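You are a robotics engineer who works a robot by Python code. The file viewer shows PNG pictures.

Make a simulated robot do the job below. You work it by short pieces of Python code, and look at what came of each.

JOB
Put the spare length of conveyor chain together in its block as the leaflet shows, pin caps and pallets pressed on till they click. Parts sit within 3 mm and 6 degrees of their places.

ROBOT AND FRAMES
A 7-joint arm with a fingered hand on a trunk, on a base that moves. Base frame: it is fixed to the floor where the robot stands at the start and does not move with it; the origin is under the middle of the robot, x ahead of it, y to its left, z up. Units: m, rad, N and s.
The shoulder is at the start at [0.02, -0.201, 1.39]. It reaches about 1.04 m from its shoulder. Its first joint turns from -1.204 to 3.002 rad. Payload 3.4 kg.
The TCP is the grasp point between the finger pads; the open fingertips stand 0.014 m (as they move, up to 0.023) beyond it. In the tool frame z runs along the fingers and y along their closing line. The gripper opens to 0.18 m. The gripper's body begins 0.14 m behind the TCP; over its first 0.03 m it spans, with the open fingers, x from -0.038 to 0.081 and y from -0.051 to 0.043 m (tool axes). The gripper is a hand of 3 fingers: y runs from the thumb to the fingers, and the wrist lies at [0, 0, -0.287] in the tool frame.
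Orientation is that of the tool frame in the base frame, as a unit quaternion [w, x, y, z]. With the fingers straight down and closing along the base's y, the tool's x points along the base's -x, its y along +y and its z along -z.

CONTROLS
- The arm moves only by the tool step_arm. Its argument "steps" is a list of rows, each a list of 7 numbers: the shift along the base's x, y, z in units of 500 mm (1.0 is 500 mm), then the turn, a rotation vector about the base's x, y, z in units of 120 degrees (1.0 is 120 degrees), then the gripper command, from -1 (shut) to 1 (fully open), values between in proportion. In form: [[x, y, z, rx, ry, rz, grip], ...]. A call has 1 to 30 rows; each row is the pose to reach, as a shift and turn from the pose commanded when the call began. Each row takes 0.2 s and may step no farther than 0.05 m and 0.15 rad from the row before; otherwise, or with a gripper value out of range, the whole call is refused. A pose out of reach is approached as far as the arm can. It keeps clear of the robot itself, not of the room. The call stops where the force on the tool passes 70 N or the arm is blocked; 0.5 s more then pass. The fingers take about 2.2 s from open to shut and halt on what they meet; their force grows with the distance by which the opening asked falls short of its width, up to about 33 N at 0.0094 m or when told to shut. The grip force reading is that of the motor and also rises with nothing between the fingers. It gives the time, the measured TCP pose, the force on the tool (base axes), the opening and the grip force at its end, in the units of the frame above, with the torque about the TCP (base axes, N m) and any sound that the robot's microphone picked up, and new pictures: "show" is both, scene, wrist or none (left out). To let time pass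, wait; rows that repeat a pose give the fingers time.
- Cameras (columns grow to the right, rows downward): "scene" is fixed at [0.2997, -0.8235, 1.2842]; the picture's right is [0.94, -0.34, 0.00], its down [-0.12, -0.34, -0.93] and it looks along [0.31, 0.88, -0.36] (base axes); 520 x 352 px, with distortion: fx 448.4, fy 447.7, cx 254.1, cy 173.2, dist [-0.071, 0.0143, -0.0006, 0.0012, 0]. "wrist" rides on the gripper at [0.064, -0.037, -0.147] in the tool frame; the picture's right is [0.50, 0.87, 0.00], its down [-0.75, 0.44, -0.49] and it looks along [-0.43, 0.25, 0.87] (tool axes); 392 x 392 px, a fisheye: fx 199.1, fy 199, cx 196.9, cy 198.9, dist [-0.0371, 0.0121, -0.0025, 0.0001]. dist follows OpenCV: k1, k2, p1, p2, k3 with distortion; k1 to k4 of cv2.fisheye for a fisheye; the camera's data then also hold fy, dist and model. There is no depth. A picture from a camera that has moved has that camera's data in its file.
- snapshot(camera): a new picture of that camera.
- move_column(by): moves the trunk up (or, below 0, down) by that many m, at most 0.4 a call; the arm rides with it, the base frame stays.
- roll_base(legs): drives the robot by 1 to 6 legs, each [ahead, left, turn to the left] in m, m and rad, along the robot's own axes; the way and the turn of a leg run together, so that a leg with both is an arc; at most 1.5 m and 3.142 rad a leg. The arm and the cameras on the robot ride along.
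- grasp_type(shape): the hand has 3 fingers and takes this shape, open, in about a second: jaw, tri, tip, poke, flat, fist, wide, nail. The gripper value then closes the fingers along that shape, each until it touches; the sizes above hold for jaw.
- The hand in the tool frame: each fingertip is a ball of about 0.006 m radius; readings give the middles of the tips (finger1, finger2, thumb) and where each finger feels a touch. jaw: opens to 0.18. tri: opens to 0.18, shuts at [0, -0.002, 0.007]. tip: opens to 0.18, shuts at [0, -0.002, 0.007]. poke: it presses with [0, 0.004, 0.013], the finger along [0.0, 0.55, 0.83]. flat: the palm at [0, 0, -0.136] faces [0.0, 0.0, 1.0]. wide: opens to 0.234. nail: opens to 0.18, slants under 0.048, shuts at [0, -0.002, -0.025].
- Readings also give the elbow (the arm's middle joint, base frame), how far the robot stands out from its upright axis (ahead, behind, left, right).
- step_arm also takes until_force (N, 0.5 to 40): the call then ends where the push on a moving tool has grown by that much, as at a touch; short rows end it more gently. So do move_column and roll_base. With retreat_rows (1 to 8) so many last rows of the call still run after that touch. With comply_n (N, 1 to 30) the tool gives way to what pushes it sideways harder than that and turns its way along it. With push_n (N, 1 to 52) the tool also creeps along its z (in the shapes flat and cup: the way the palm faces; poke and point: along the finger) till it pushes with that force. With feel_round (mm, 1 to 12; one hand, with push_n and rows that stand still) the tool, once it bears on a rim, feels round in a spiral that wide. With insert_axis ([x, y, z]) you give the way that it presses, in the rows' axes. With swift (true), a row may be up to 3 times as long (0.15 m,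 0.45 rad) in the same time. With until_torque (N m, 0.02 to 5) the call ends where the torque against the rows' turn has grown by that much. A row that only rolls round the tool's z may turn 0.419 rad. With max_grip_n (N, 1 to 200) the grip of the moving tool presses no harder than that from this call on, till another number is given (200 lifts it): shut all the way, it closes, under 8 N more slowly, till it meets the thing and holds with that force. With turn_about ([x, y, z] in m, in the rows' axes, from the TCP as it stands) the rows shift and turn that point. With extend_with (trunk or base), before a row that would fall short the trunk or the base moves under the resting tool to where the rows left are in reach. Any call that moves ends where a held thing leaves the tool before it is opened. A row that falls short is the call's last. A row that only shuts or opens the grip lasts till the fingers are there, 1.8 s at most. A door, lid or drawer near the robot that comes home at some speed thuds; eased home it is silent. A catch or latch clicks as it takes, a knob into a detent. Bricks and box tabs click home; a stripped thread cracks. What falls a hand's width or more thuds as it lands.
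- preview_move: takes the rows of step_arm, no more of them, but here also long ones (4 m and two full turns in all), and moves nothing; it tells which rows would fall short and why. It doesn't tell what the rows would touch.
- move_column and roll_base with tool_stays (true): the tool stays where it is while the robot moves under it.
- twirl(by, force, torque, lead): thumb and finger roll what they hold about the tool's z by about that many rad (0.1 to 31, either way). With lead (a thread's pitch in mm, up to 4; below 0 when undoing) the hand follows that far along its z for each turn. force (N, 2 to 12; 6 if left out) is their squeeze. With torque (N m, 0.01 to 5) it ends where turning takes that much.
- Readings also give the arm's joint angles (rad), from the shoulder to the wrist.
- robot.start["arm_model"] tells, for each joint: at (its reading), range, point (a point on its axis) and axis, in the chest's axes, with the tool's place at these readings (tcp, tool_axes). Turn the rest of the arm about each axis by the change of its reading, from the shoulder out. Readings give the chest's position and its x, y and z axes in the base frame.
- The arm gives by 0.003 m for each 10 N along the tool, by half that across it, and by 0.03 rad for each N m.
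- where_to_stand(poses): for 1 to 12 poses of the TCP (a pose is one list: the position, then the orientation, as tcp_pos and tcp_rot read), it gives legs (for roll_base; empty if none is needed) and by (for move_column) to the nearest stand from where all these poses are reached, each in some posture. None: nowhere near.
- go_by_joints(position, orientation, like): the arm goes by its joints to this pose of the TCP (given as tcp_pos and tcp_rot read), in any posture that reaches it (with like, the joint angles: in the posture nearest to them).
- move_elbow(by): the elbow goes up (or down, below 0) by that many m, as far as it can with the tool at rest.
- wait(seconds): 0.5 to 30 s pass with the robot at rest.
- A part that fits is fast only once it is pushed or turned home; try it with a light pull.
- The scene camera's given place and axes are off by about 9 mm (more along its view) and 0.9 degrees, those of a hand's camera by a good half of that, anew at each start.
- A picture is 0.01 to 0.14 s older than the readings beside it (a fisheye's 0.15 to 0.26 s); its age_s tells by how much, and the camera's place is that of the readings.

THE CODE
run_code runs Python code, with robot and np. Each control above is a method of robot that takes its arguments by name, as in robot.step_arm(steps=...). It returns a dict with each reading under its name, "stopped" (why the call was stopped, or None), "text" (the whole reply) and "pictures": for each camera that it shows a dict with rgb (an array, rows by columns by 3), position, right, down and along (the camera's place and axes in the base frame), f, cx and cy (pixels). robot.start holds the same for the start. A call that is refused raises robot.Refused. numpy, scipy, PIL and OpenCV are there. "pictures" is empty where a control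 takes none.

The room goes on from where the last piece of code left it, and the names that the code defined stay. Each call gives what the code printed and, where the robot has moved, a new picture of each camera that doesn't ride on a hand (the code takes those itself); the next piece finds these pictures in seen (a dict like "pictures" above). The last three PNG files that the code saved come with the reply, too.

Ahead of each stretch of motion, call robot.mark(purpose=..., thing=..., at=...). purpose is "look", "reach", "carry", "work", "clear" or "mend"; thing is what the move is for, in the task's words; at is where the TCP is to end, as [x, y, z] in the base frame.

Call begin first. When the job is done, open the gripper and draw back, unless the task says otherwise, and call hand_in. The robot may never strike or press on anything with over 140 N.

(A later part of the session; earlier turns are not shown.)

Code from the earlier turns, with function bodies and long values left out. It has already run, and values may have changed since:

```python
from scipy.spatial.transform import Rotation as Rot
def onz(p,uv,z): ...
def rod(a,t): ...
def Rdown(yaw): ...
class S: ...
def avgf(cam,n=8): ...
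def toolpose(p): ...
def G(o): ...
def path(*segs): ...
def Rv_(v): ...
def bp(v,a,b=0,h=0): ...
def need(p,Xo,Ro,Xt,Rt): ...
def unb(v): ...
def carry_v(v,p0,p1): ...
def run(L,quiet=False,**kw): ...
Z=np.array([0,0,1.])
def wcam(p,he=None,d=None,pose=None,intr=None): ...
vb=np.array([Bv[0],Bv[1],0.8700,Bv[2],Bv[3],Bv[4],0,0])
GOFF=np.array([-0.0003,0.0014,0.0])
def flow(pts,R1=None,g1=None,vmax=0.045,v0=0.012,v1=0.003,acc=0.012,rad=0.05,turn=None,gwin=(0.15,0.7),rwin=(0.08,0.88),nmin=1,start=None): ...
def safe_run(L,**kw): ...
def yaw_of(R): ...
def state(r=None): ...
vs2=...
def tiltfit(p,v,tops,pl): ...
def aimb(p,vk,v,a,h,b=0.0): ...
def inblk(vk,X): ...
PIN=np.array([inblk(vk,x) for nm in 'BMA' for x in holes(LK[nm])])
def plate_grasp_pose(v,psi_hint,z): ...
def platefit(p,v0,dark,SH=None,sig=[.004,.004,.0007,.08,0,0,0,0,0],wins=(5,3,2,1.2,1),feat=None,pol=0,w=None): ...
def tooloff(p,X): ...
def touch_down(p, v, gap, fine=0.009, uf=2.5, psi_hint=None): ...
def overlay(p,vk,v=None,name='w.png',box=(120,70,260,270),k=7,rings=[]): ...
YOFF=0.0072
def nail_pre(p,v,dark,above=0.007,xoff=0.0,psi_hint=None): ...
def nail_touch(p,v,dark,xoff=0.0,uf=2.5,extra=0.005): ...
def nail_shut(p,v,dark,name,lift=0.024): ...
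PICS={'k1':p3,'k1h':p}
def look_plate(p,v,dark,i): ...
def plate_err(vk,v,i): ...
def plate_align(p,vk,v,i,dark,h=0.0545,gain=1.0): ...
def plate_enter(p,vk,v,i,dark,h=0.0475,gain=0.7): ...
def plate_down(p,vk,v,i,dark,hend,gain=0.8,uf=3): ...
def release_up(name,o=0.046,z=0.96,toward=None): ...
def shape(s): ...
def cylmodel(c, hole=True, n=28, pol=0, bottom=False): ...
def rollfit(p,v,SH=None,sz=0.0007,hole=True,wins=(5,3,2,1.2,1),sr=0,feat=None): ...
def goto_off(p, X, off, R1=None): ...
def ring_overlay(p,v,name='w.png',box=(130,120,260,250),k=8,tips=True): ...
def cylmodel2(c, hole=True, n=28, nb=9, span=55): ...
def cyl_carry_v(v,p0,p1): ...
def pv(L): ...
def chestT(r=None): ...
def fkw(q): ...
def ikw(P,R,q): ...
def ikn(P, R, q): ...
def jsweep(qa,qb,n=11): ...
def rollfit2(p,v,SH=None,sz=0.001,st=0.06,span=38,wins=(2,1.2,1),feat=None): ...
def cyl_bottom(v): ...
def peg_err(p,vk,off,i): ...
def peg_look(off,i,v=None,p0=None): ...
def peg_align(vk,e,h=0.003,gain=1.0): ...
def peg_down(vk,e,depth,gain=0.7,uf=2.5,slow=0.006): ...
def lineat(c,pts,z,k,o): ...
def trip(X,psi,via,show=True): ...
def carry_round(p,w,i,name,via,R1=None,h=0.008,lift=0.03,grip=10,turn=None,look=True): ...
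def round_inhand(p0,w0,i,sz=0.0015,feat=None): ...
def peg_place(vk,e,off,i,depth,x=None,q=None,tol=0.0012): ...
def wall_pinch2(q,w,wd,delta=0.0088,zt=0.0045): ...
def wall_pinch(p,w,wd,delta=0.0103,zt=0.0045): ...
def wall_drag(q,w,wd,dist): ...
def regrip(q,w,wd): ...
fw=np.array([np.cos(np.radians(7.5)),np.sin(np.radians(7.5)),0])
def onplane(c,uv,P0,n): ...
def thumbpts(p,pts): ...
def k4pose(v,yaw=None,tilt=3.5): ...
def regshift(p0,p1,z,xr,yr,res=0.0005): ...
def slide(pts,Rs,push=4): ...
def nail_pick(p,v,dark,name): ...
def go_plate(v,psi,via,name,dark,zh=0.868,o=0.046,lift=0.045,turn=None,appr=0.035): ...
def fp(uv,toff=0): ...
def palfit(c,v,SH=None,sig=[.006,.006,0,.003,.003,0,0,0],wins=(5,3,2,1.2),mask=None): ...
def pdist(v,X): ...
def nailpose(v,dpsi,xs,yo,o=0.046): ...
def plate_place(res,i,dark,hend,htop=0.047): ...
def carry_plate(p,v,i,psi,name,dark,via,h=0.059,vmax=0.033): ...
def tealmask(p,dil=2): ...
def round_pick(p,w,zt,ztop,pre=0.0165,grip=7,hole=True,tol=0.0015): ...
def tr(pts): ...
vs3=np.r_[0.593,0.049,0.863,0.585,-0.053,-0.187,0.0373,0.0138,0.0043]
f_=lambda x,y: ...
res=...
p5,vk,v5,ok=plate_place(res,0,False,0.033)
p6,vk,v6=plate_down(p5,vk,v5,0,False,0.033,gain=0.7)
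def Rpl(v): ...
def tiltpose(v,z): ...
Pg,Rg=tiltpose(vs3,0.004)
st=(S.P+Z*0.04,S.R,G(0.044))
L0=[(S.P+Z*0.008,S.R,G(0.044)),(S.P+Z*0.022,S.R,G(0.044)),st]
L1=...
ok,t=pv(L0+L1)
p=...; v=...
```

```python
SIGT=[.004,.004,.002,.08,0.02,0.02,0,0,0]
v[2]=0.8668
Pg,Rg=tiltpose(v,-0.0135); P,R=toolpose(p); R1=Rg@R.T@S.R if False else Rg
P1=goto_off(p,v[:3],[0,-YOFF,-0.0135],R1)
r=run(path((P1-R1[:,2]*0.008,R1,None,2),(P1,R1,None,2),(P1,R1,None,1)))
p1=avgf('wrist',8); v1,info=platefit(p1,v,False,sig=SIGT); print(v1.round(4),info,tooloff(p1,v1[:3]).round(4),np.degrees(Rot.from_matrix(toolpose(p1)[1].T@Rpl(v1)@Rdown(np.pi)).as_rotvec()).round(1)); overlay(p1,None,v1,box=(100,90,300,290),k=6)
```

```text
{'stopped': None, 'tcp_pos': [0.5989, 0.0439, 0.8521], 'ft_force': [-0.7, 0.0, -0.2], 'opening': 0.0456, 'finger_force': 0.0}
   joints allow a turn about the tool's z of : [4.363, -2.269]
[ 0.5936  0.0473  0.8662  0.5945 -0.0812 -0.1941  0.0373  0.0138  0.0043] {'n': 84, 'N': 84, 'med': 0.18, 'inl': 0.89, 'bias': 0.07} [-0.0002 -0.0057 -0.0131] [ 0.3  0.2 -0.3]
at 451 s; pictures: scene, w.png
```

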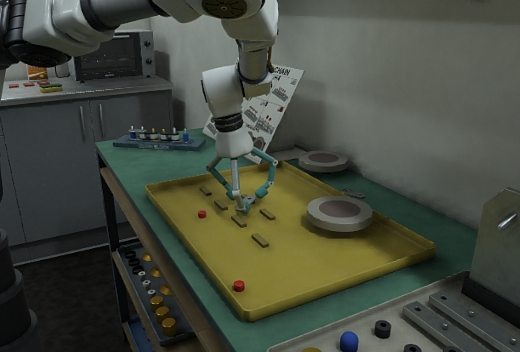

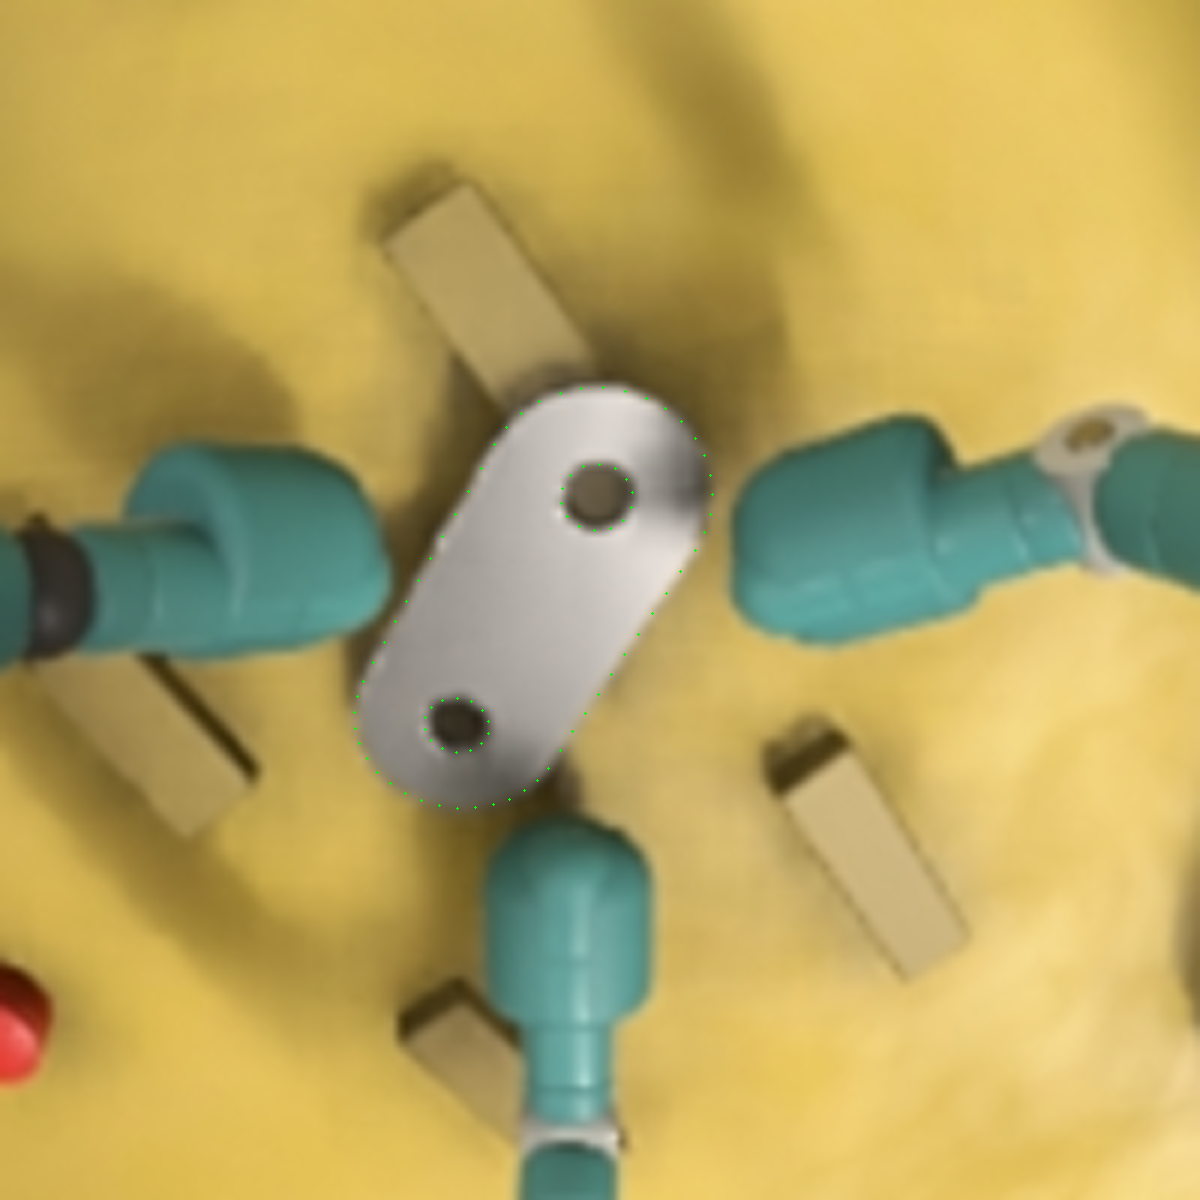

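```python
P1=goto_off(p1,v1[:3],[0,-YOFF,-0.0255]); d=P1-S.P; ax=S.R[:,2]; dz=d@ax; dl=(d-ax*dz)*0.9
r=run(path((S.P+dl+ax*0.002,S.R,None,1),(S.P+dl+ax*dz,S.R,None,5)),until_force=2)
p2=avgf('wrist',8); v2,info=platefit(p2,v1,False,sig=SIGT); print(v2.round(4),info,tooloff(p2,v2[:3]).round(4),np.degrees(Rot.from_matrix(toolpose(p2)[1].T@Rpl(v2)@Rdown(np.pi)).as_rotvec()).round(1)); overlay(p2,None,v2,box=(100,90,300,290),k=6)
```

```text
{'stopped': None, 'tcp_pos': [0.6049, 0.045, 0.8389], 'ft_force': [-1.0, 0.2, 0.7], 'opening': 0.0457, 'finger_force': 0.0}
   touch : [None, None, [-0.0039, -0.0293, -0.0183]]
   joints allow a turn about the tool's z of : [4.363, -2.269]
[ 0.5945  0.0462  0.8679  0.5924 -0.0898 -0.1927  0.0373  0.0138  0.0043] {'n': 84, 'N': 84, 'med': 0.15, 'inl': 0.94, 'bias': 0.06} [-0.0005 -0.0063 -0.0267] [-0.3 -0.  -0.3]
at 452 s; pictures: scene, w.png
```

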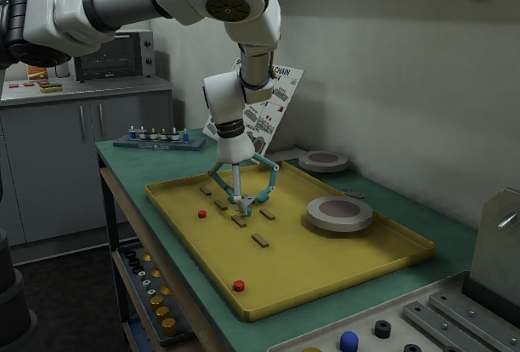

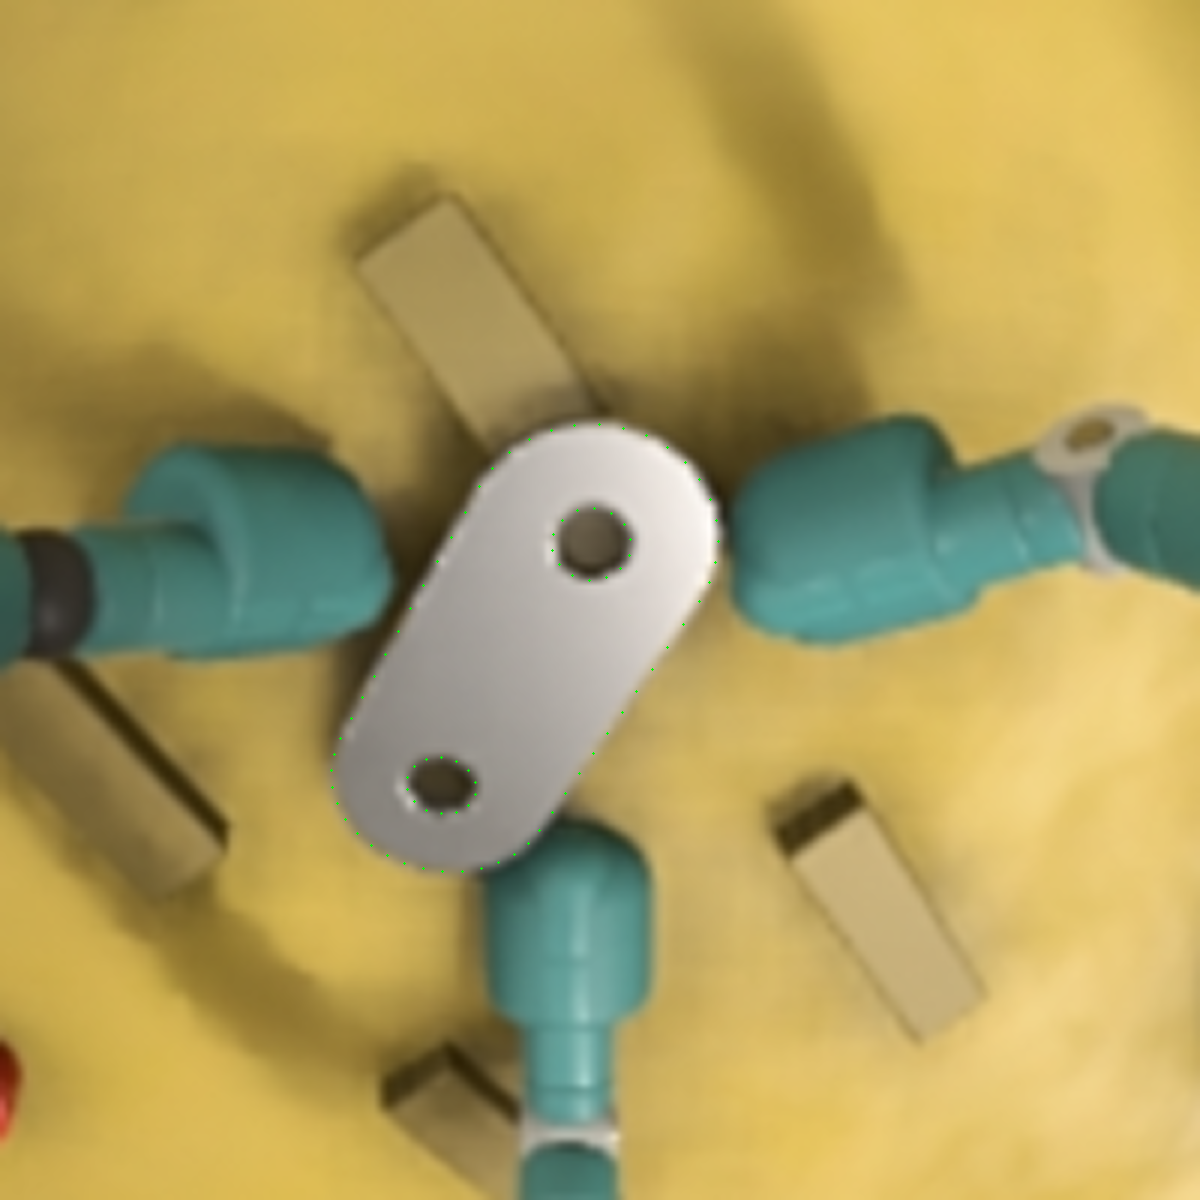

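```python
r=run([(S.P,S.R,-1.0)]*2,max_grip_n=5)
q=avgf('wrist',8); w,info=platefit(q,v2,False,sig=[.004,.004,.002,.08,0.06,0.06,0,0,0]); print('shut',tooloff(q,w[:3]).round(4),np.degrees(Rot.from_matrix(toolpose(q)[1].T@Rpl(w)@Rdown(np.pi)).as_rotvec()).round(1),r['fingertips'])
if 0.028<r['opening']<0.038:
    robot.mark(purpose='carry',thing='steel plate',at=(S.P+Z*0.024).round(3).tolist())
    r=run(path((S.P+Z*0.024,S.R,None,3)))
    p3=avgf('wrist',8); v3,info=platefit(p3,carry_v(w,q,p3),False,sig=[.004,.004,.002,.08,0.06,0.06,0,0,0]); print('held',tooloff(p3,v3[:3]).round(4),np.degrees(Rot.from_matrix(toolpose(p3)[1].T@Rpl(v3)@Rdown(np.pi)).as_rotvec()).round(1),r['fingertips'],info)
    overlay(p3,None,v3,box=(100,90,300,290),k=6)
else: overlay(q,None,w,box=(100,90,300,290),k=6)
```

```text
{'stopped': None, 'tcp_pos': [0.6041, 0.0441, 0.8395], 'ft_force': [0.8, -0.1, 0.2], 'opening': 0.0364, 'finger_force': 4.6}
   mean force : [-0.11, 0.13, 0.8]
   touch : [[0.0193, 0.0075, -0.0259], [-0.018, 0.0067, -0.0261], [0.001, -0.0214, -0.0249]]
   joints allow a turn about the tool's z of : [4.363, -2.269]
shut [-0.0011 -0.0067 -0.0279] [-0.  -0.   1.6] [[0.0199, 0.0123, -0.0263], [-0.0193, 0.0123, -0.0259], [0.0002, -0.0252, -0.0253]]
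{'stopped': None, 'tcp_pos': [0.6029, 0.0452, 0.8623], 'ft_force': [-0.3, 0.5, -1.2], 'opening': 0.0361, 'finger_force': 4.8}
   touch : [[0.0197, 0.0076, -0.025], [-0.0185, 0.0072, -0.0255], [-0.0009, -0.0204, -0.025]]
   joints allow a turn about the tool's z of : [4.014, -2.269]
held [-0.0012 -0.0068 -0.0276] [-0.7  0.5  1.1] [[0.0199, 0.0123, -0.0263], [-0.0194, 0.0125, -0.0245], [0.0002, -0.0252, -0.0253]] {'n': 70, 'N': 84, 'med': 0.19, 'inl': 0.89, 'bias': -0.01}
at 455 s; pictures: scene, w.png
```

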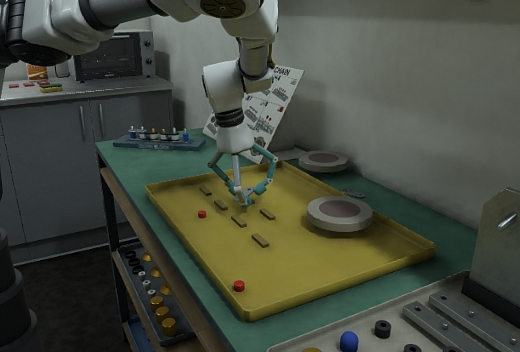

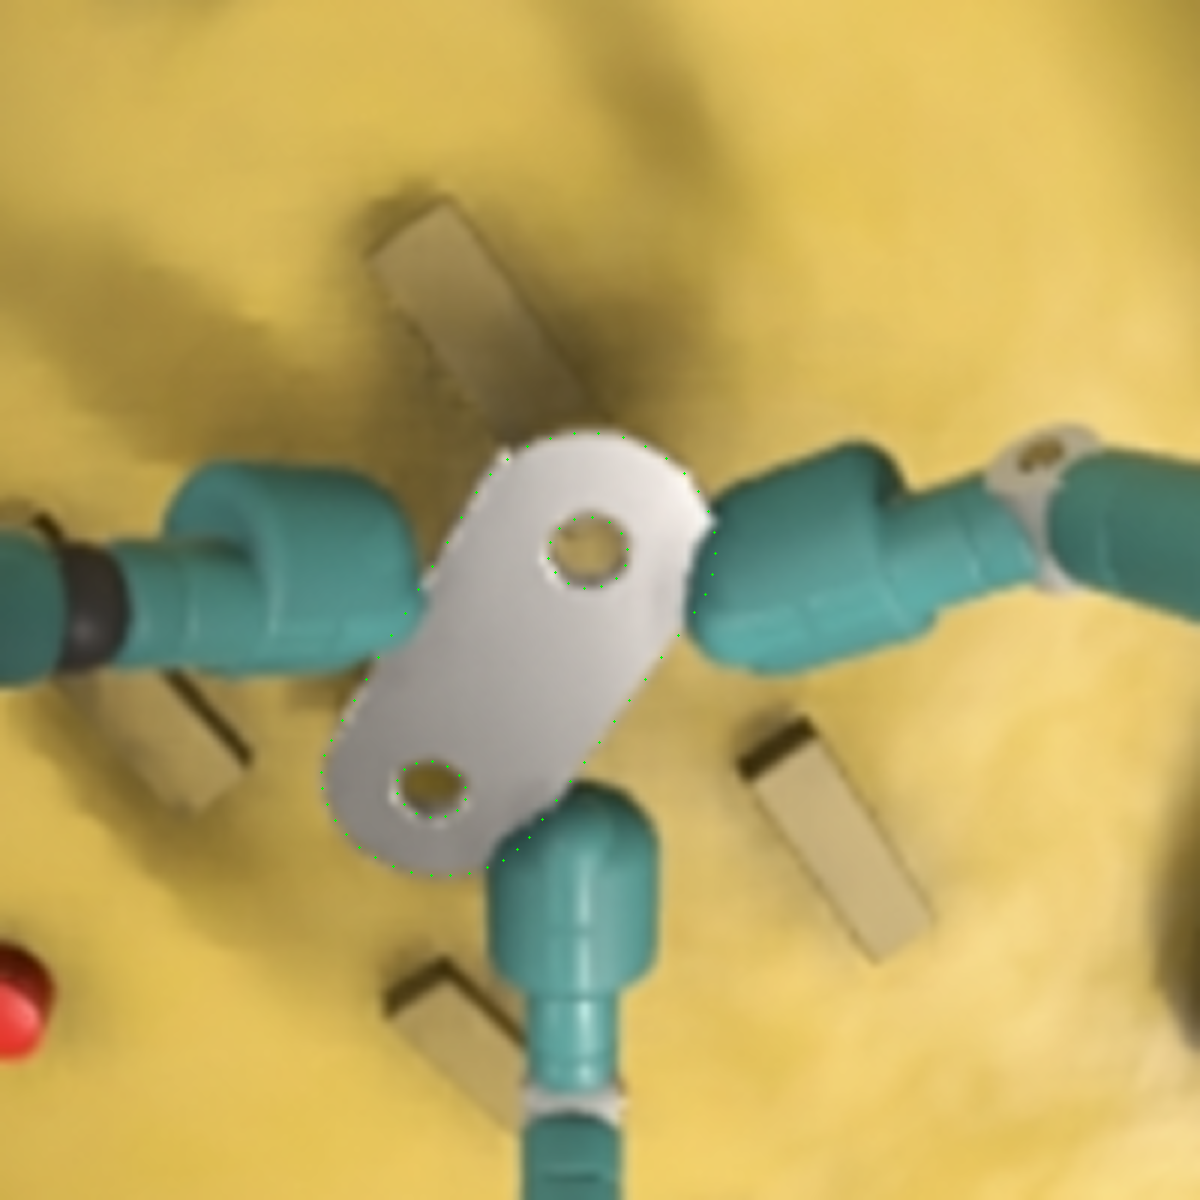

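```python
i=2; a=(PIN[i,0]+PIN[i+1,0])/2; b=(PIN[i,1]+PIN[i+1,1])/2
P1,R1=need(p3,v3[:3],Rv_(v3),bp(vb,a,b,0.056),rod([0,0,1.],vb[3])); print(P1,np.degrees(yaw_of(R1)),R1[:,2])
R1=Rdown(yaw_of(R1))
robot.mark(purpose='carry',thing='steel plate',at=P1.round(3).tolist())
pts=[np.array([0.59,0.12,0.905]),np.array([0.53,0.45,0.925])]; dirn=P1-pts[-1]; dirn[2]=0; dirn/=np.linalg.norm(dirn)
L=flow(pts+[P1-dirn*0.035+Z*0.018,P1],R1,vmax=0.033,v0=0.008,acc=0.008,rad=0.08); L+=[L[-1]]*2
r=safe_run(L); state()
if r is not None and not r['stopped']: res=look_plate(p3,v3,False,2)
```

```text
[0.4877 0.6137 0.8971] 149.30660473091996 [-0.      0.014  -0.9999]
{'stopped': None, 'tcp_pos': [0.4886, 0.61, 0.8977], 'ft_force': [0.3, -0.2, 0.1], 'opening': 0.0359, 'finger_force': 5.1}
   mean force : [-0.01, 0.11, -0.68]
   touch : [[0.0193, 0.0068, -0.023], [-0.0188, 0.0074, -0.0242], [0.001, -0.0208, -0.0245]]
   joints allow a turn about the tool's z of : [2.443, -3.491]
t 460.6 elbow [0.5205, 0.2553, 1.1923] q [1.363, 0.585, -1.318, 1.056, -1.808, 1.58, 0.548] tips [[0.0199, 0.0123, -0.0263], [-0.0194, 0.0125, -0.0245], [0.0002, -0.0252, -0.0253]]
in hand [-0.0012 -0.0071 -0.0266] err u,v [ 2.06 -0.82] h 54.3 rot [-0.73 -0.48 -0.35]
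at 461 s; pictures: scene, w.png
```

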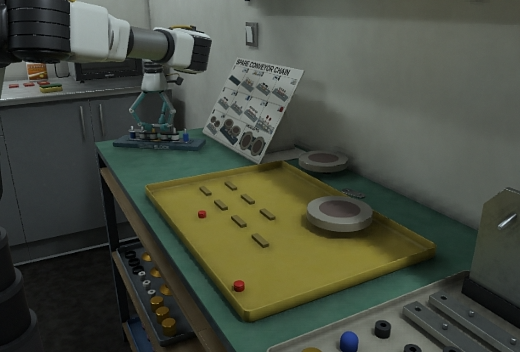

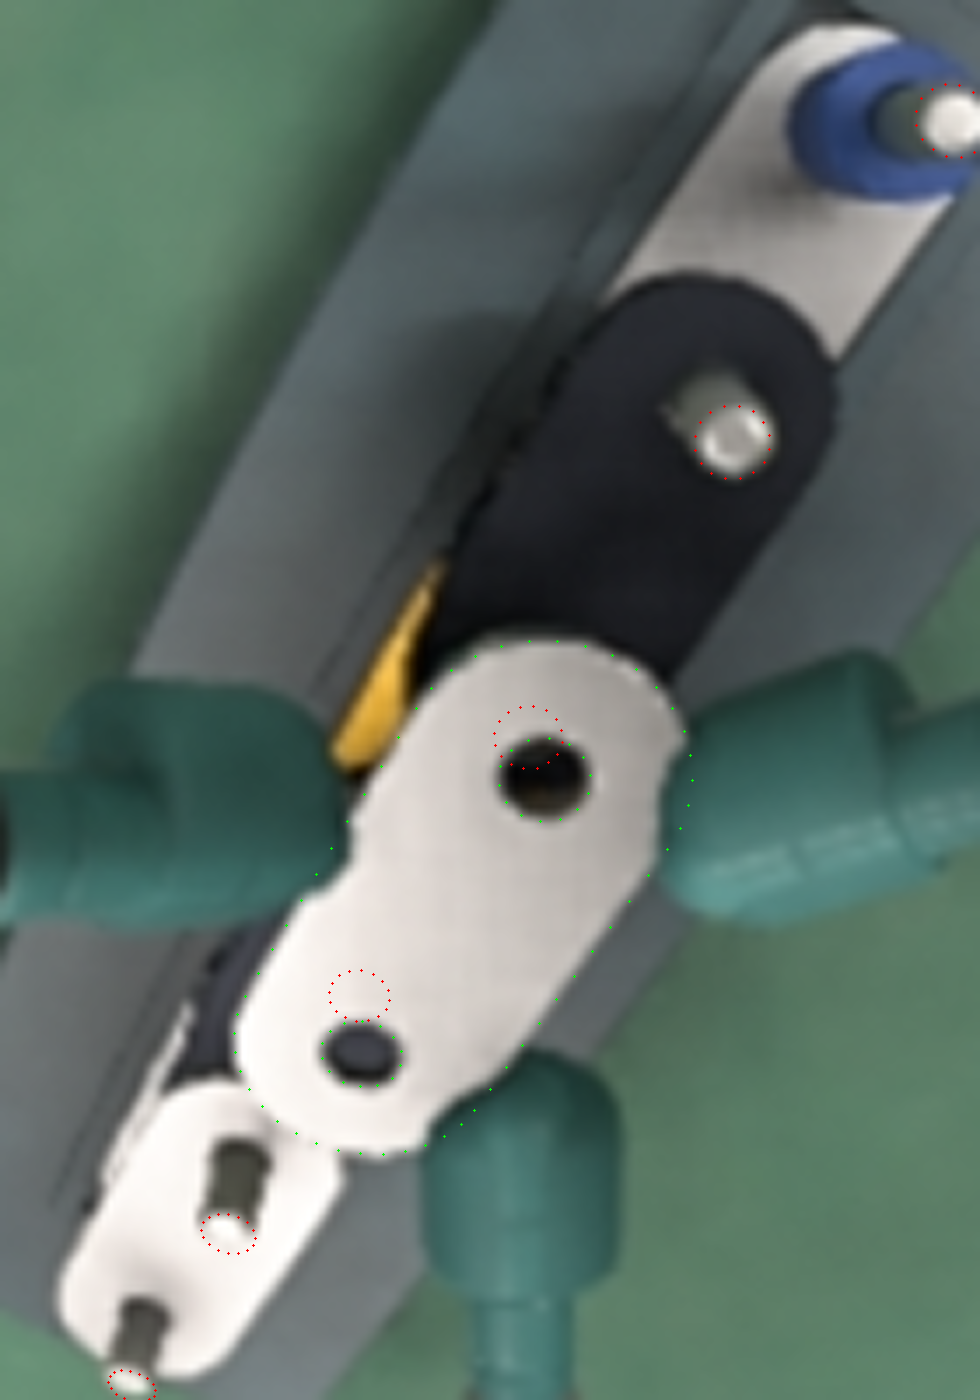

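```python
p5,vk,v5,ok=plate_place(res,2,False,0.033,htop=0.041); print(ok)
```

```text
in hand [-0.0011 -0.0071 -0.0267] err u,v [0.98 0.89] h 47.9 rot [-0.94 -0.42  0.12]
in hand [-0.0011 -0.0071 -0.0267] err u,v [0.01 0.77] h 46.8 rot [-0.92 -0.43  0.18]
{'stopped': None, 'tcp_pos': [0.4866, 0.6139, 0.8833], 'ft_force': [1.4, 0.2, 0.5], 'opening': 0.0359, 'finger_force': 4.3}
   touch : [[0.0184, 0.0069, -0.0236], [-0.0191, 0.0062, -0.024], [0.0002, -0.0209, -0.025]]
   joints allow a turn about the tool's z of : [2.443, -3.491]
in hand [-0.0009 -0.007  -0.0264] err u,v [-0.02  0.02] h 41.6 rot [-0.84 -0.46  0.28]
{'stopped': "stopped in row 7: the force on the tool changed by as much as was asked; the commanded pose now lies on the row's line, as far along as the tool got", 'tcp_pos': [0.4868, 0.6138, 0.8773], 'ft_force': [0.7, -0.2, 1.5], 'opening': 0.0364, 'finger_force': 4.9}
   touch : [[0.0192, 0.0067, -0.0233], [-0.0193, 0.0071, -0.0216], [-0.0006, -0.0212, -0.0249]]
   joints allow a turn about the tool's z of : [2.443, -3.491]
   stopped in row 7 : the force on the tool changed by as much as was asked; the commanded pose now lies on the row's line, as far along as the tool got
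in hand [-0.0012 -0.007  -0.0264] err u,v [-0.72  0.56] h 33.9 rot [-0.84 -0.38  0.11]
True
at 465 s; pictures: scene, w.png
```

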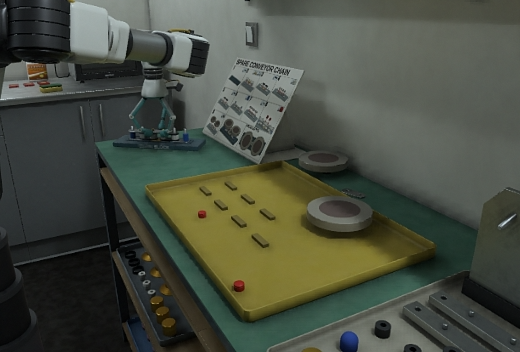

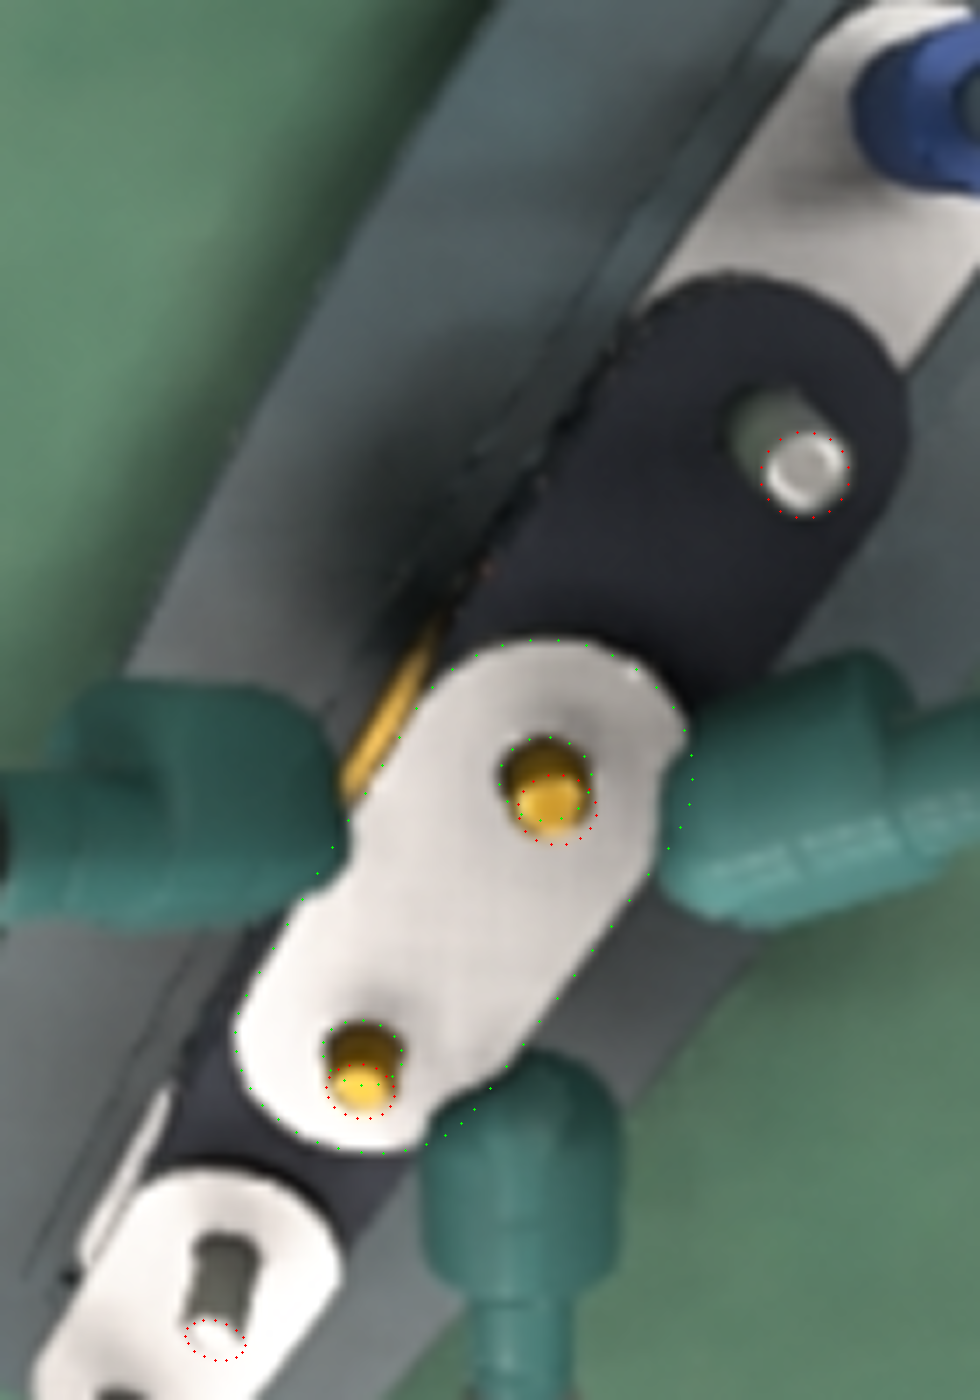

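```python
Rg=Rdown(np.radians(103)); Pg=np.array([0.8575,0.031,0.862])
st=(S.P+Z*0.04,S.R,G(0.046))
L0=[(S.P+Z*0.008,S.R,G(0.046)),(S.P+Z*0.022,S.R,G(0.046)),st]
L1=flow([np.array([0.51,0.54,0.935]),np.array([0.61,0.14,0.925]),np.array([0.80,0.04,0.905]),Pg+Z*0.02,Pg],Rg,G(0.046),vmax=0.048,v0=0.022,rad=0.1,start=st)
ok,t=pv(L0+L1); print(len(L1),t)
if ok:
    release_up('steel plate',0.046,z=0.92)
    robot.mark(purpose='reach',thing='steel plate',at=[0.858,0.025,0.832])
    r=run(L0+L1+[L1[-1]]*2); state()
    p=avgf('wrist',8); v,info=platefit(p,vs2,False); print(v.round(4),info,tooloff(p,v[:3]).round(4)); overlay(p,None,v,box=(0,0,392,392),k=3); PICS['s2']=p
```

```text
20 every row is in reach
{'stopped': None, 'tcp_pos': [0.8593, 0.0282, 0.861], 'ft_force': [-0.8, -0.3, 0.8], 'opening': 0.0453, 'finger_force': 0.1}
   mean force : [0.15, 0.15, 0.23]
   joints allow a turn about the tool's z of : [2.793, -3.142]
t 472.4 elbow [0.5621, -0.1392, 1.269] q [1.052, 1.688, -1.484, 1.028, -1.279, 1.211, 0.199] tips [[0.0252, 0.0152, -0.0252], [-0.025, 0.0149, -0.0252], [-0.0001, -0.029, -0.0243]]
[0.8693 0.0252 0.8567 1.9972 0.     0.     0.0373 0.0138 0.0043] {'n': 82, 'N': 84, 'med': 0.14, 'inl': 0.98, 'bias': 0.11} [ 0.0053 -0.0094  0.006 ]
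at 472 s; pictures: scene, w.png
```

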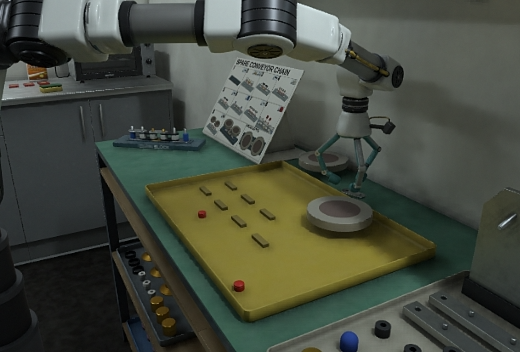

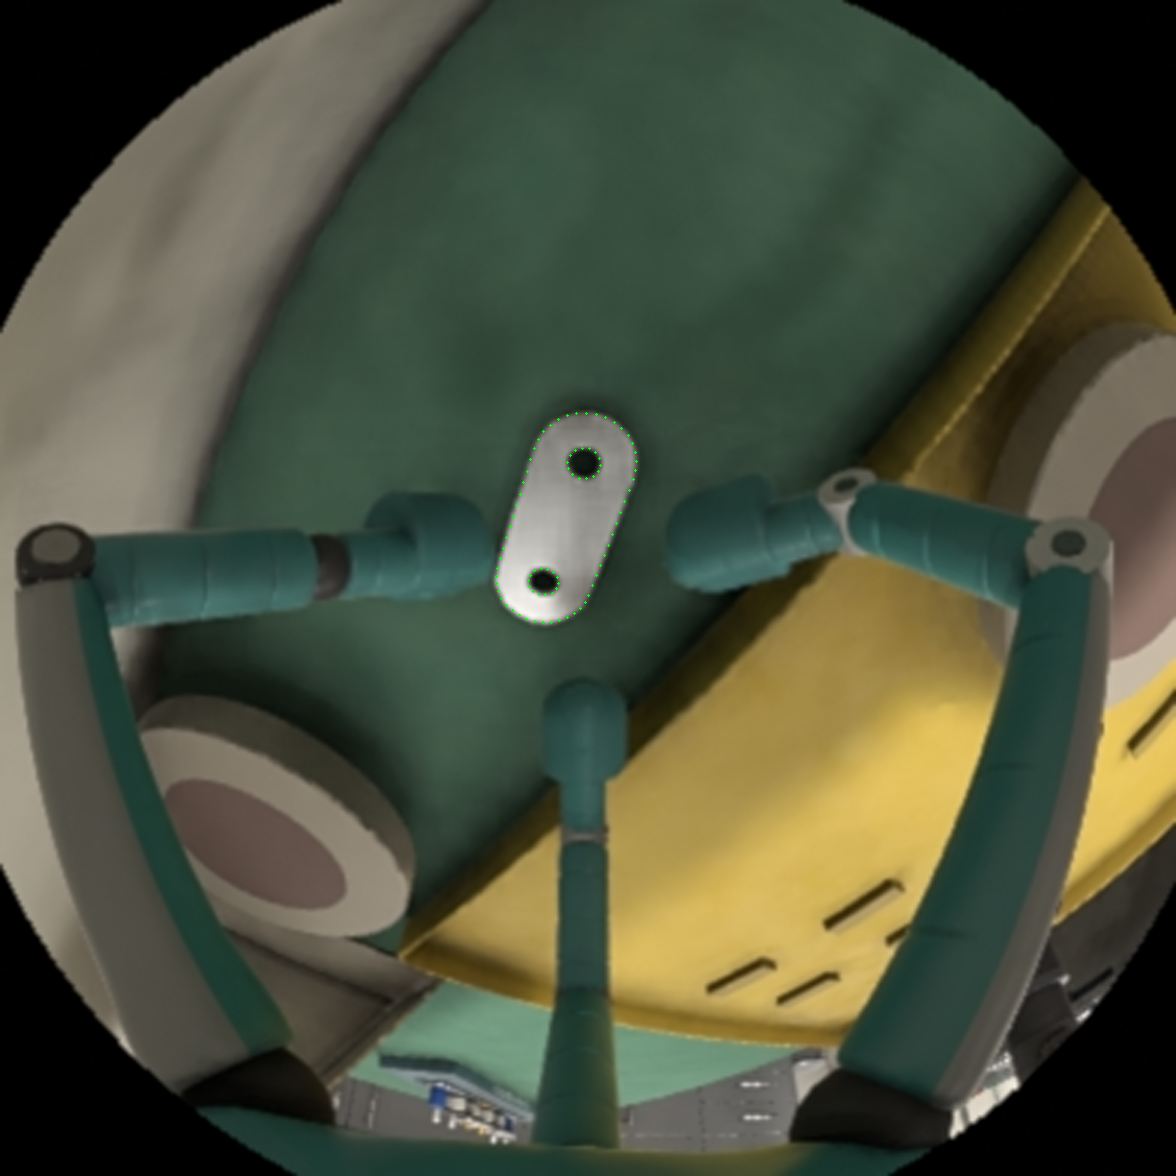

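```python
c=wcam(p); g=lambda x,y:np.array([x/3-.5,y/3-.5])
print('tray base',[round(onz(c,g(*u_),0.8525)@fw,4) for u_ in [(1000,295),(880,440),(735,598),(650,695),(520,822),(440,895)]])
print('tray rim',[round(onz(c,g(*u_),0.8775)@fw,4) for u_ in [(1040,305),(930,445),(790,610),(680,715),(520,862)]])
print('room',[round(onz(c,g(*u_),0.8525)@fw,4) for u_ in [(430,70),(320,235),(248,380),(195,520),(163,660)]])
P,R=toolpose(p); print('plate',v[:3]@fw,'hand',(P+R@GOFF)@fw)
for nm,u_,z in [('J thumb',(333,565),0.040),('J f1',(842,503),0.040),('J f2',(584,836),0.040),('K thumb',(57,565),0.088),('K f1',(1066,556),0.088)]:
    X=onz(c,g(*u_),P[2]+z); print(nm,(R.T@(X-P)-GOFF).round(4),np.linalg.norm((R.T@(X-P)-GOFF)[:2]).round(4),(X@fw).round(4))
```

```text
tray base [np.float64(0.8055), np.float64(0.8068), np.float64(0.8084), np.float64(0.8066), np.float64(0.8066), np.float64(0.8067)]
tray rim [np.float64(0.8082), np.float64(0.8087), np.float64(0.8073), np.float64(0.8087), np.float64(0.808)]
room [np.float64(0.9689), np.float64(0.968), np.float64(0.9681), np.float64(0.9692), np.float64(0.9689)]
plate 0.8651368665369302 hand 0.855264829223847
J thumb [-0.0083 -0.0554 -0.0399] 0.056 0.9095
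J f1 [ 0.056   0.0285 -0.0398] 0.0629 0.8323
J f2 [-0.0561  0.0327 -0.0403] 0.065 0.8171
K thumb [-0.0005 -0.0923 -0.0878] 0.0923 0.9469
K f1 [ 0.0746  0.0363 -0.0877] 0.083 0.8263
at 472 s; pictures: none, as the robot has not moved
```

```python
def marg(v,dpsi,xs,yo,o=0.046,st=0.8078,sr=0.9688):
    Rp=Rdown(v[3]); R_=Rdown(v[3]+np.radians(dpsi)); C=v[:3]+Rp[:,1]*yo+Rp[:,0]*xs; rho=o/2+0.006
    D=[R_@np.array([np.cos(a),np.sin(a),0]) for a in np.radians([30,150,270])]
    return [round((pdist(v,C+d*rho)-0.006)*1000,1) for d in D]+[round(min((C+d*(rho+0.035))@fw-0.0058-st for d in D)*1000,1),round((sr-max((C+d*(rho+0.063))@fw for d in D)-0.011)*1000,1)]
res_=[]
for dp in np.arange(-12,0.1,1.0):
    for xs in np.arange(-0.004,0.0041,0.001):
        for yo in np.arange(0.004,0.0101,0.0005):
            m=marg(v,dp,xs,yo); res_.append((min(m),dp,round(xs,4),round(yo,4),m))
res_.sort(key=lambda t:-t[0])
for t in res_[:10]: print(t)
print(marg(v,0,0,0.0072))
```

```text
(np.float64(2.0), np.float64(-7.0), np.float64(-0.004), np.float64(0.007), [np.float64(4.7), np.float64(2.2), np.float64(2.0), np.float64(2.6), np.float64(9.9)])
(np.float64(2.0), np.float64(-6.0), np.float64(-0.004), np.float64(0.0065), [np.float64(3.8), np.float64(2.0), np.float64(2.6), np.float64(2.2), np.float64(9.7)])
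(np.float64(1.9), np.float64(-8.0), np.float64(-0.004), np.float64(0.007), [np.float64(5.1), np.float64(1.9), np.float64(2.0), np.float64(3.5), np.float64(9.6)])
(np.float64(1.9), np.float64(-6.0), np.float64(-0.003), np.float64(0.007), [np.float64(4.4), np.float64(1.9), np.float64(2.1), np.float64(2.0), np.float64(9.9)])
(np.float64(1.9), np.float64(-5.0), np.float64(-0.004), np.float64(0.006), [np.float64(2.9), np.float64(1.9), np.float64(3.1), np.float64(1.9), np.float64(9.6)])
(np.float64(1.8), np.float64(-7.0), np.float64(-0.004), np.float64(0.0065), [np.float64(4.2), np.float64(1.8), np.float64(2.5), np.float64(3.1), np.float64(9.4)])
(np.float64(1.7), np.float64(-7.0), np.float64(-0.003), np.float64(0.007), [np.float64(4.7), np.float64(1.7), np.float64(2.0), np.float64(2.9), np.float64(9.6)])
(np.float64(1.7), np.float64(-6.0), np.float64(-0.004), np.float64(0.007), [np.float64(4.3), np.float64(2.5), np.float64(2.1), np.float64(1.7), np.float64(10.2)])
(np.float64(1.7), np.float64(-5.0), np.float64(-0.003), np.float64(0.0065), [np.float64(3.5), np.float64(1.8), np.float64(2.6), np.float64(1.7), np.float64(9.7)])
(np.float64(1.6), np.float64(-9.0), np.float64(-0.004), np.float64(0.007), [np.float64(5.5), np.float64(1.6), np.float64(1.9), np.float64(4.3), np.float64(9.4)])
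[np.float64(2.9), np.float64(2.9), np.float64(2.0), np.float64(-2.1), np.float64(11.5)]
at 472 s; pictures: none, as the robot has not moved
```

```python
def s2pose(p,v,z,dp=-6,xs=-0.003,yo=0.007):
    Rp=Rdown(v[3]); R_=Rdown(v[3]+np.radians(dp)); C=v[:3]+Rp[:,1]*yo+Rp[:,0]*xs+Z*z
    P,R=toolpose(p); return S.P+(C-R_@GOFF-P),R_
def s2now(p,v):
    P,R=toolpose(p); Rp=Rdown(v[3]); d=Rp.T@(P+R@GOFF-v[:3]); dp=np.degrees((yaw_of(R)-v[3]+np.pi)%(2*np.pi)-np.pi); print('dp',round(dp,1),'xs,yo,z',d.round(4),marg(v,dp,d[0],d[1],st=0.8078+(v[:3]@fw-0.8651),sr=0.9688+(v[:3]@fw-0.8651)))
P1,R1=s2pose(p,v,-0.0226+0.008)
r=run(path((P1+Z*0.009,R1,None,2),(P1,R1,None,2),(P1,R1,None,1)))
p1=avgf('wrist',8); v1,info=platefit(p1,v,False); s2now(p1,v1); overlay(p1,None,v1,box=(80,80,320,320),k=5)
```

```text
{'stopped': None, 'tcp_pos': [0.8617, 0.0266, 0.8414], 'ft_force': [0.3, -0.1, 0.3], 'opening': 0.0453, 'finger_force': 0.0}
   touch : [None, [-0.057, 0.0379, -0.0344], None]
   joints allow a turn about the tool's z of : [2.967, -2.967]
dp -6.0 xs,yo,z [-0.0049  0.007   0.0133] [np.float64(4.3), np.float64(3.0), np.float64(2.1), np.float64(1.5), np.float64(10.5)]
at 474 s; pictures: scene, w.png
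```

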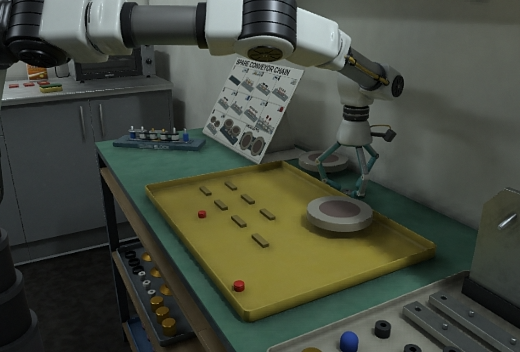

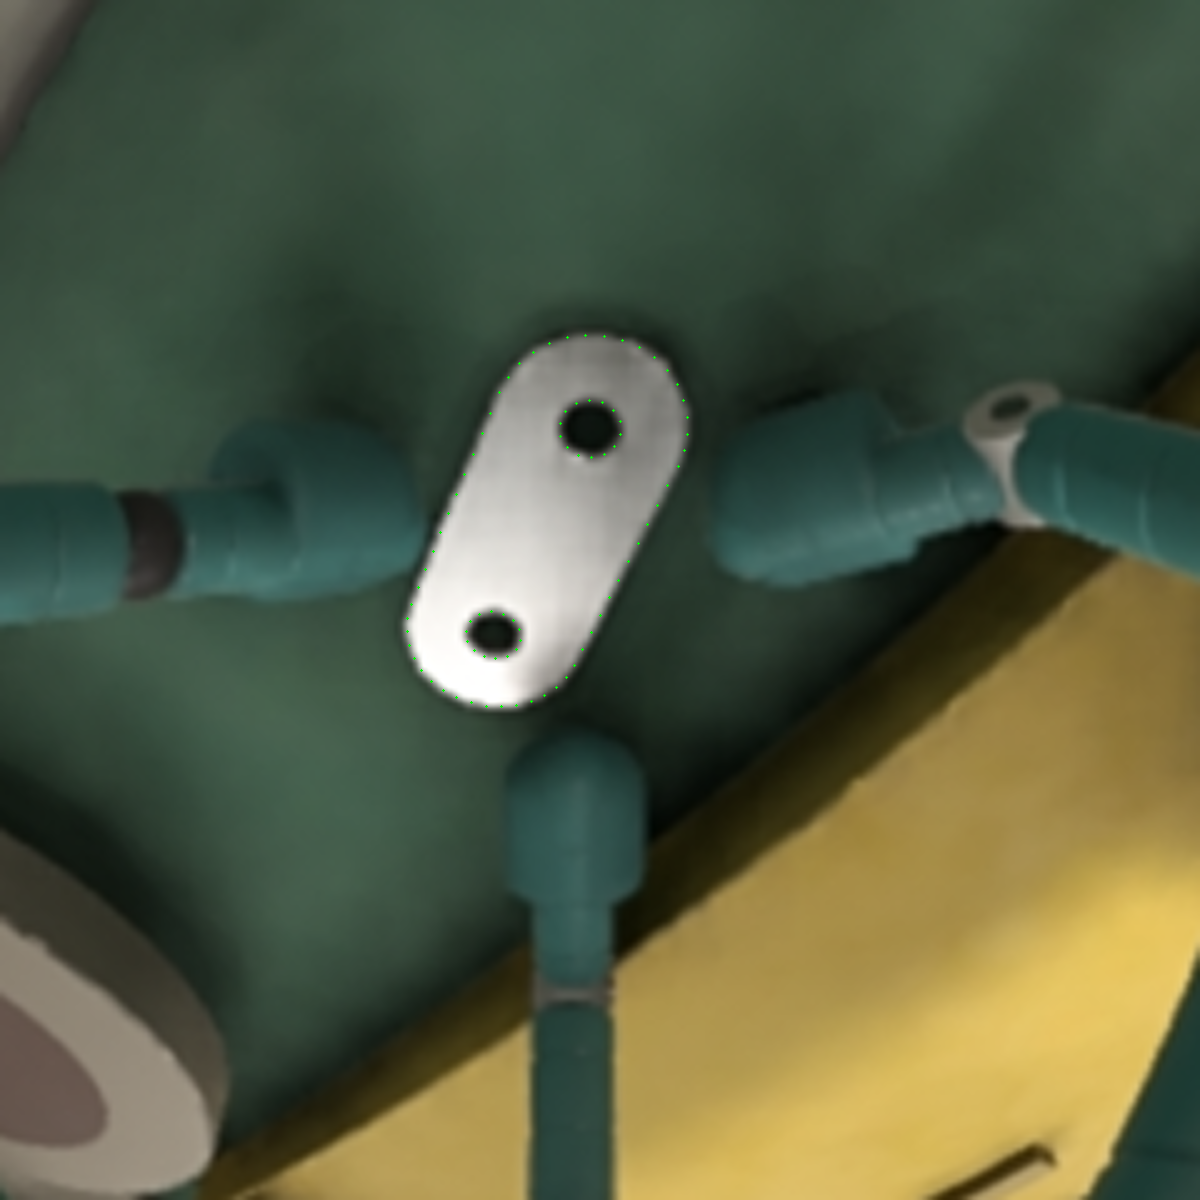

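```python
ds=v1[:3]@fw-0.8651
res_=[]
for dp in np.arange(-16,-5.9,1.0):
    for xs in np.arange(-0.009,0.0001,0.001):
        for yo in np.arange(0.004,0.0101,0.0005):
            m=marg(v1,dp,xs,yo,st=0.8078+ds+0.004,sr=0.9688+ds); res_.append((float(min(m)),float(dp),float(round(xs,4)),float(round(yo,4)),[float(x) for x in m]))
res_.sort(key=lambda t:-t[0])
for lim in (0.0045,0.0065,0.0095):
    print([t for t in res_ if abs(t[2])<lim][:3])
```

```text
[(1.2, -11.0, -0.004, 0.0075, [6.8, 1.5, 1.2, 1.7, 9.5]), (1.2, -10.0, -0.004, 0.007, [5.9, 1.3, 1.8, 1.2, 9.2]), (1.1, -12.0, -0.004, 0.0075, [7.2, 1.2, 1.1, 2.6, 9.4])]
[(2.0, -11.0, -0.006, 0.0065, [5.8, 2.0, 2.2, 2.0, 9.1]), (1.7, -12.0, -0.006, 0.0065, [6.2, 1.7, 2.1, 3.0, 9.0]), (1.7, -11.0, -0.005, 0.007, [6.3, 1.7, 1.7, 1.9, 9.3])]
[(3.0, -13.0, -0.009, 0.0055, [5.5, 3.1, 3.0, 4.0, 8.8]), (3.0, -12.0, -0.009, 0.005, [4.7, 3.0, 3.6, 3.5, 8.4]), (3.0, -12.0, -0.009, 0.0055, [5.2, 3.3, 3.1, 3.0, 8.9])]
at 474 s; pictures: none, as the robot has not moved
```

```python
P1,R1=s2pose(p1,v1,-0.0135,dp=-11.5,xs=-0.005,yo=0.0067); P1[2]=S.P[2]
r=run(path((P1,R1,None,2),(P1-Z*0.003,R1,None,1)),quiet=True)
p1=avgf('wrist',8); v1,info=platefit(p1,v1,False); s2now(p1,v1); print(r.get('touch'))
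P2,R2=s2pose(p1,v1,-0.0226,dp=-11.5,xs=-0.005,yo=0.0067); d=P2-S.P; print(d.round(4))
gap=-d[2]; d[2]=0; d*=0.7
r=run(path((S.P+d-Z*0.0015,S.R,None,1),(S.P+d-Z*(gap+0.005),S.R,None,int((gap+0.005)/0.002))),until_force=2.5)
p2=avgf('wrist',8); v2,info=platefit(p2,v1,False); s2now(p2,v2); overlay(p2,None,v2,box=(80,80,320,320),k=5)
```

```text
dp -11.4 xs,yo,z [-0.0041  0.0052  0.0173] [np.float64(4.6), np.float64(-0.3), np.float64(3.5), np.float64(8.3), np.float64(7.3)]
None
[-0.0017  0.0002 -0.0053]
{'stopped': "stopped in row 6: the force on the tool changed by as much as was asked; the commanded pose now lies on the row's line, as far along as the tool got", 'tcp_pos': [0.8616, 0.0279, 0.8327], 'ft_force': [-0.1, -0.1, 0.9], 'opening': 0.0464, 'finger_force': 0.0}
   touch : [None, None, [-0.0011, -0.0294, -0.019]]
   joints allow a turn about the tool's z of : [2.793, -3.142]
   stopped in row 6 : the force on the tool changed by as much as was asked; the commanded pose now lies on the row's line, as far along as the tool got
dp -11.5 xs,yo,z [-0.0039  0.0066  0.023 ] [np.float64(6.1), np.float64(0.5), np.float64(2.1), np.float64(7.0), np.float64(8.5)]
at 476 s; pictures: scene, w.png
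```

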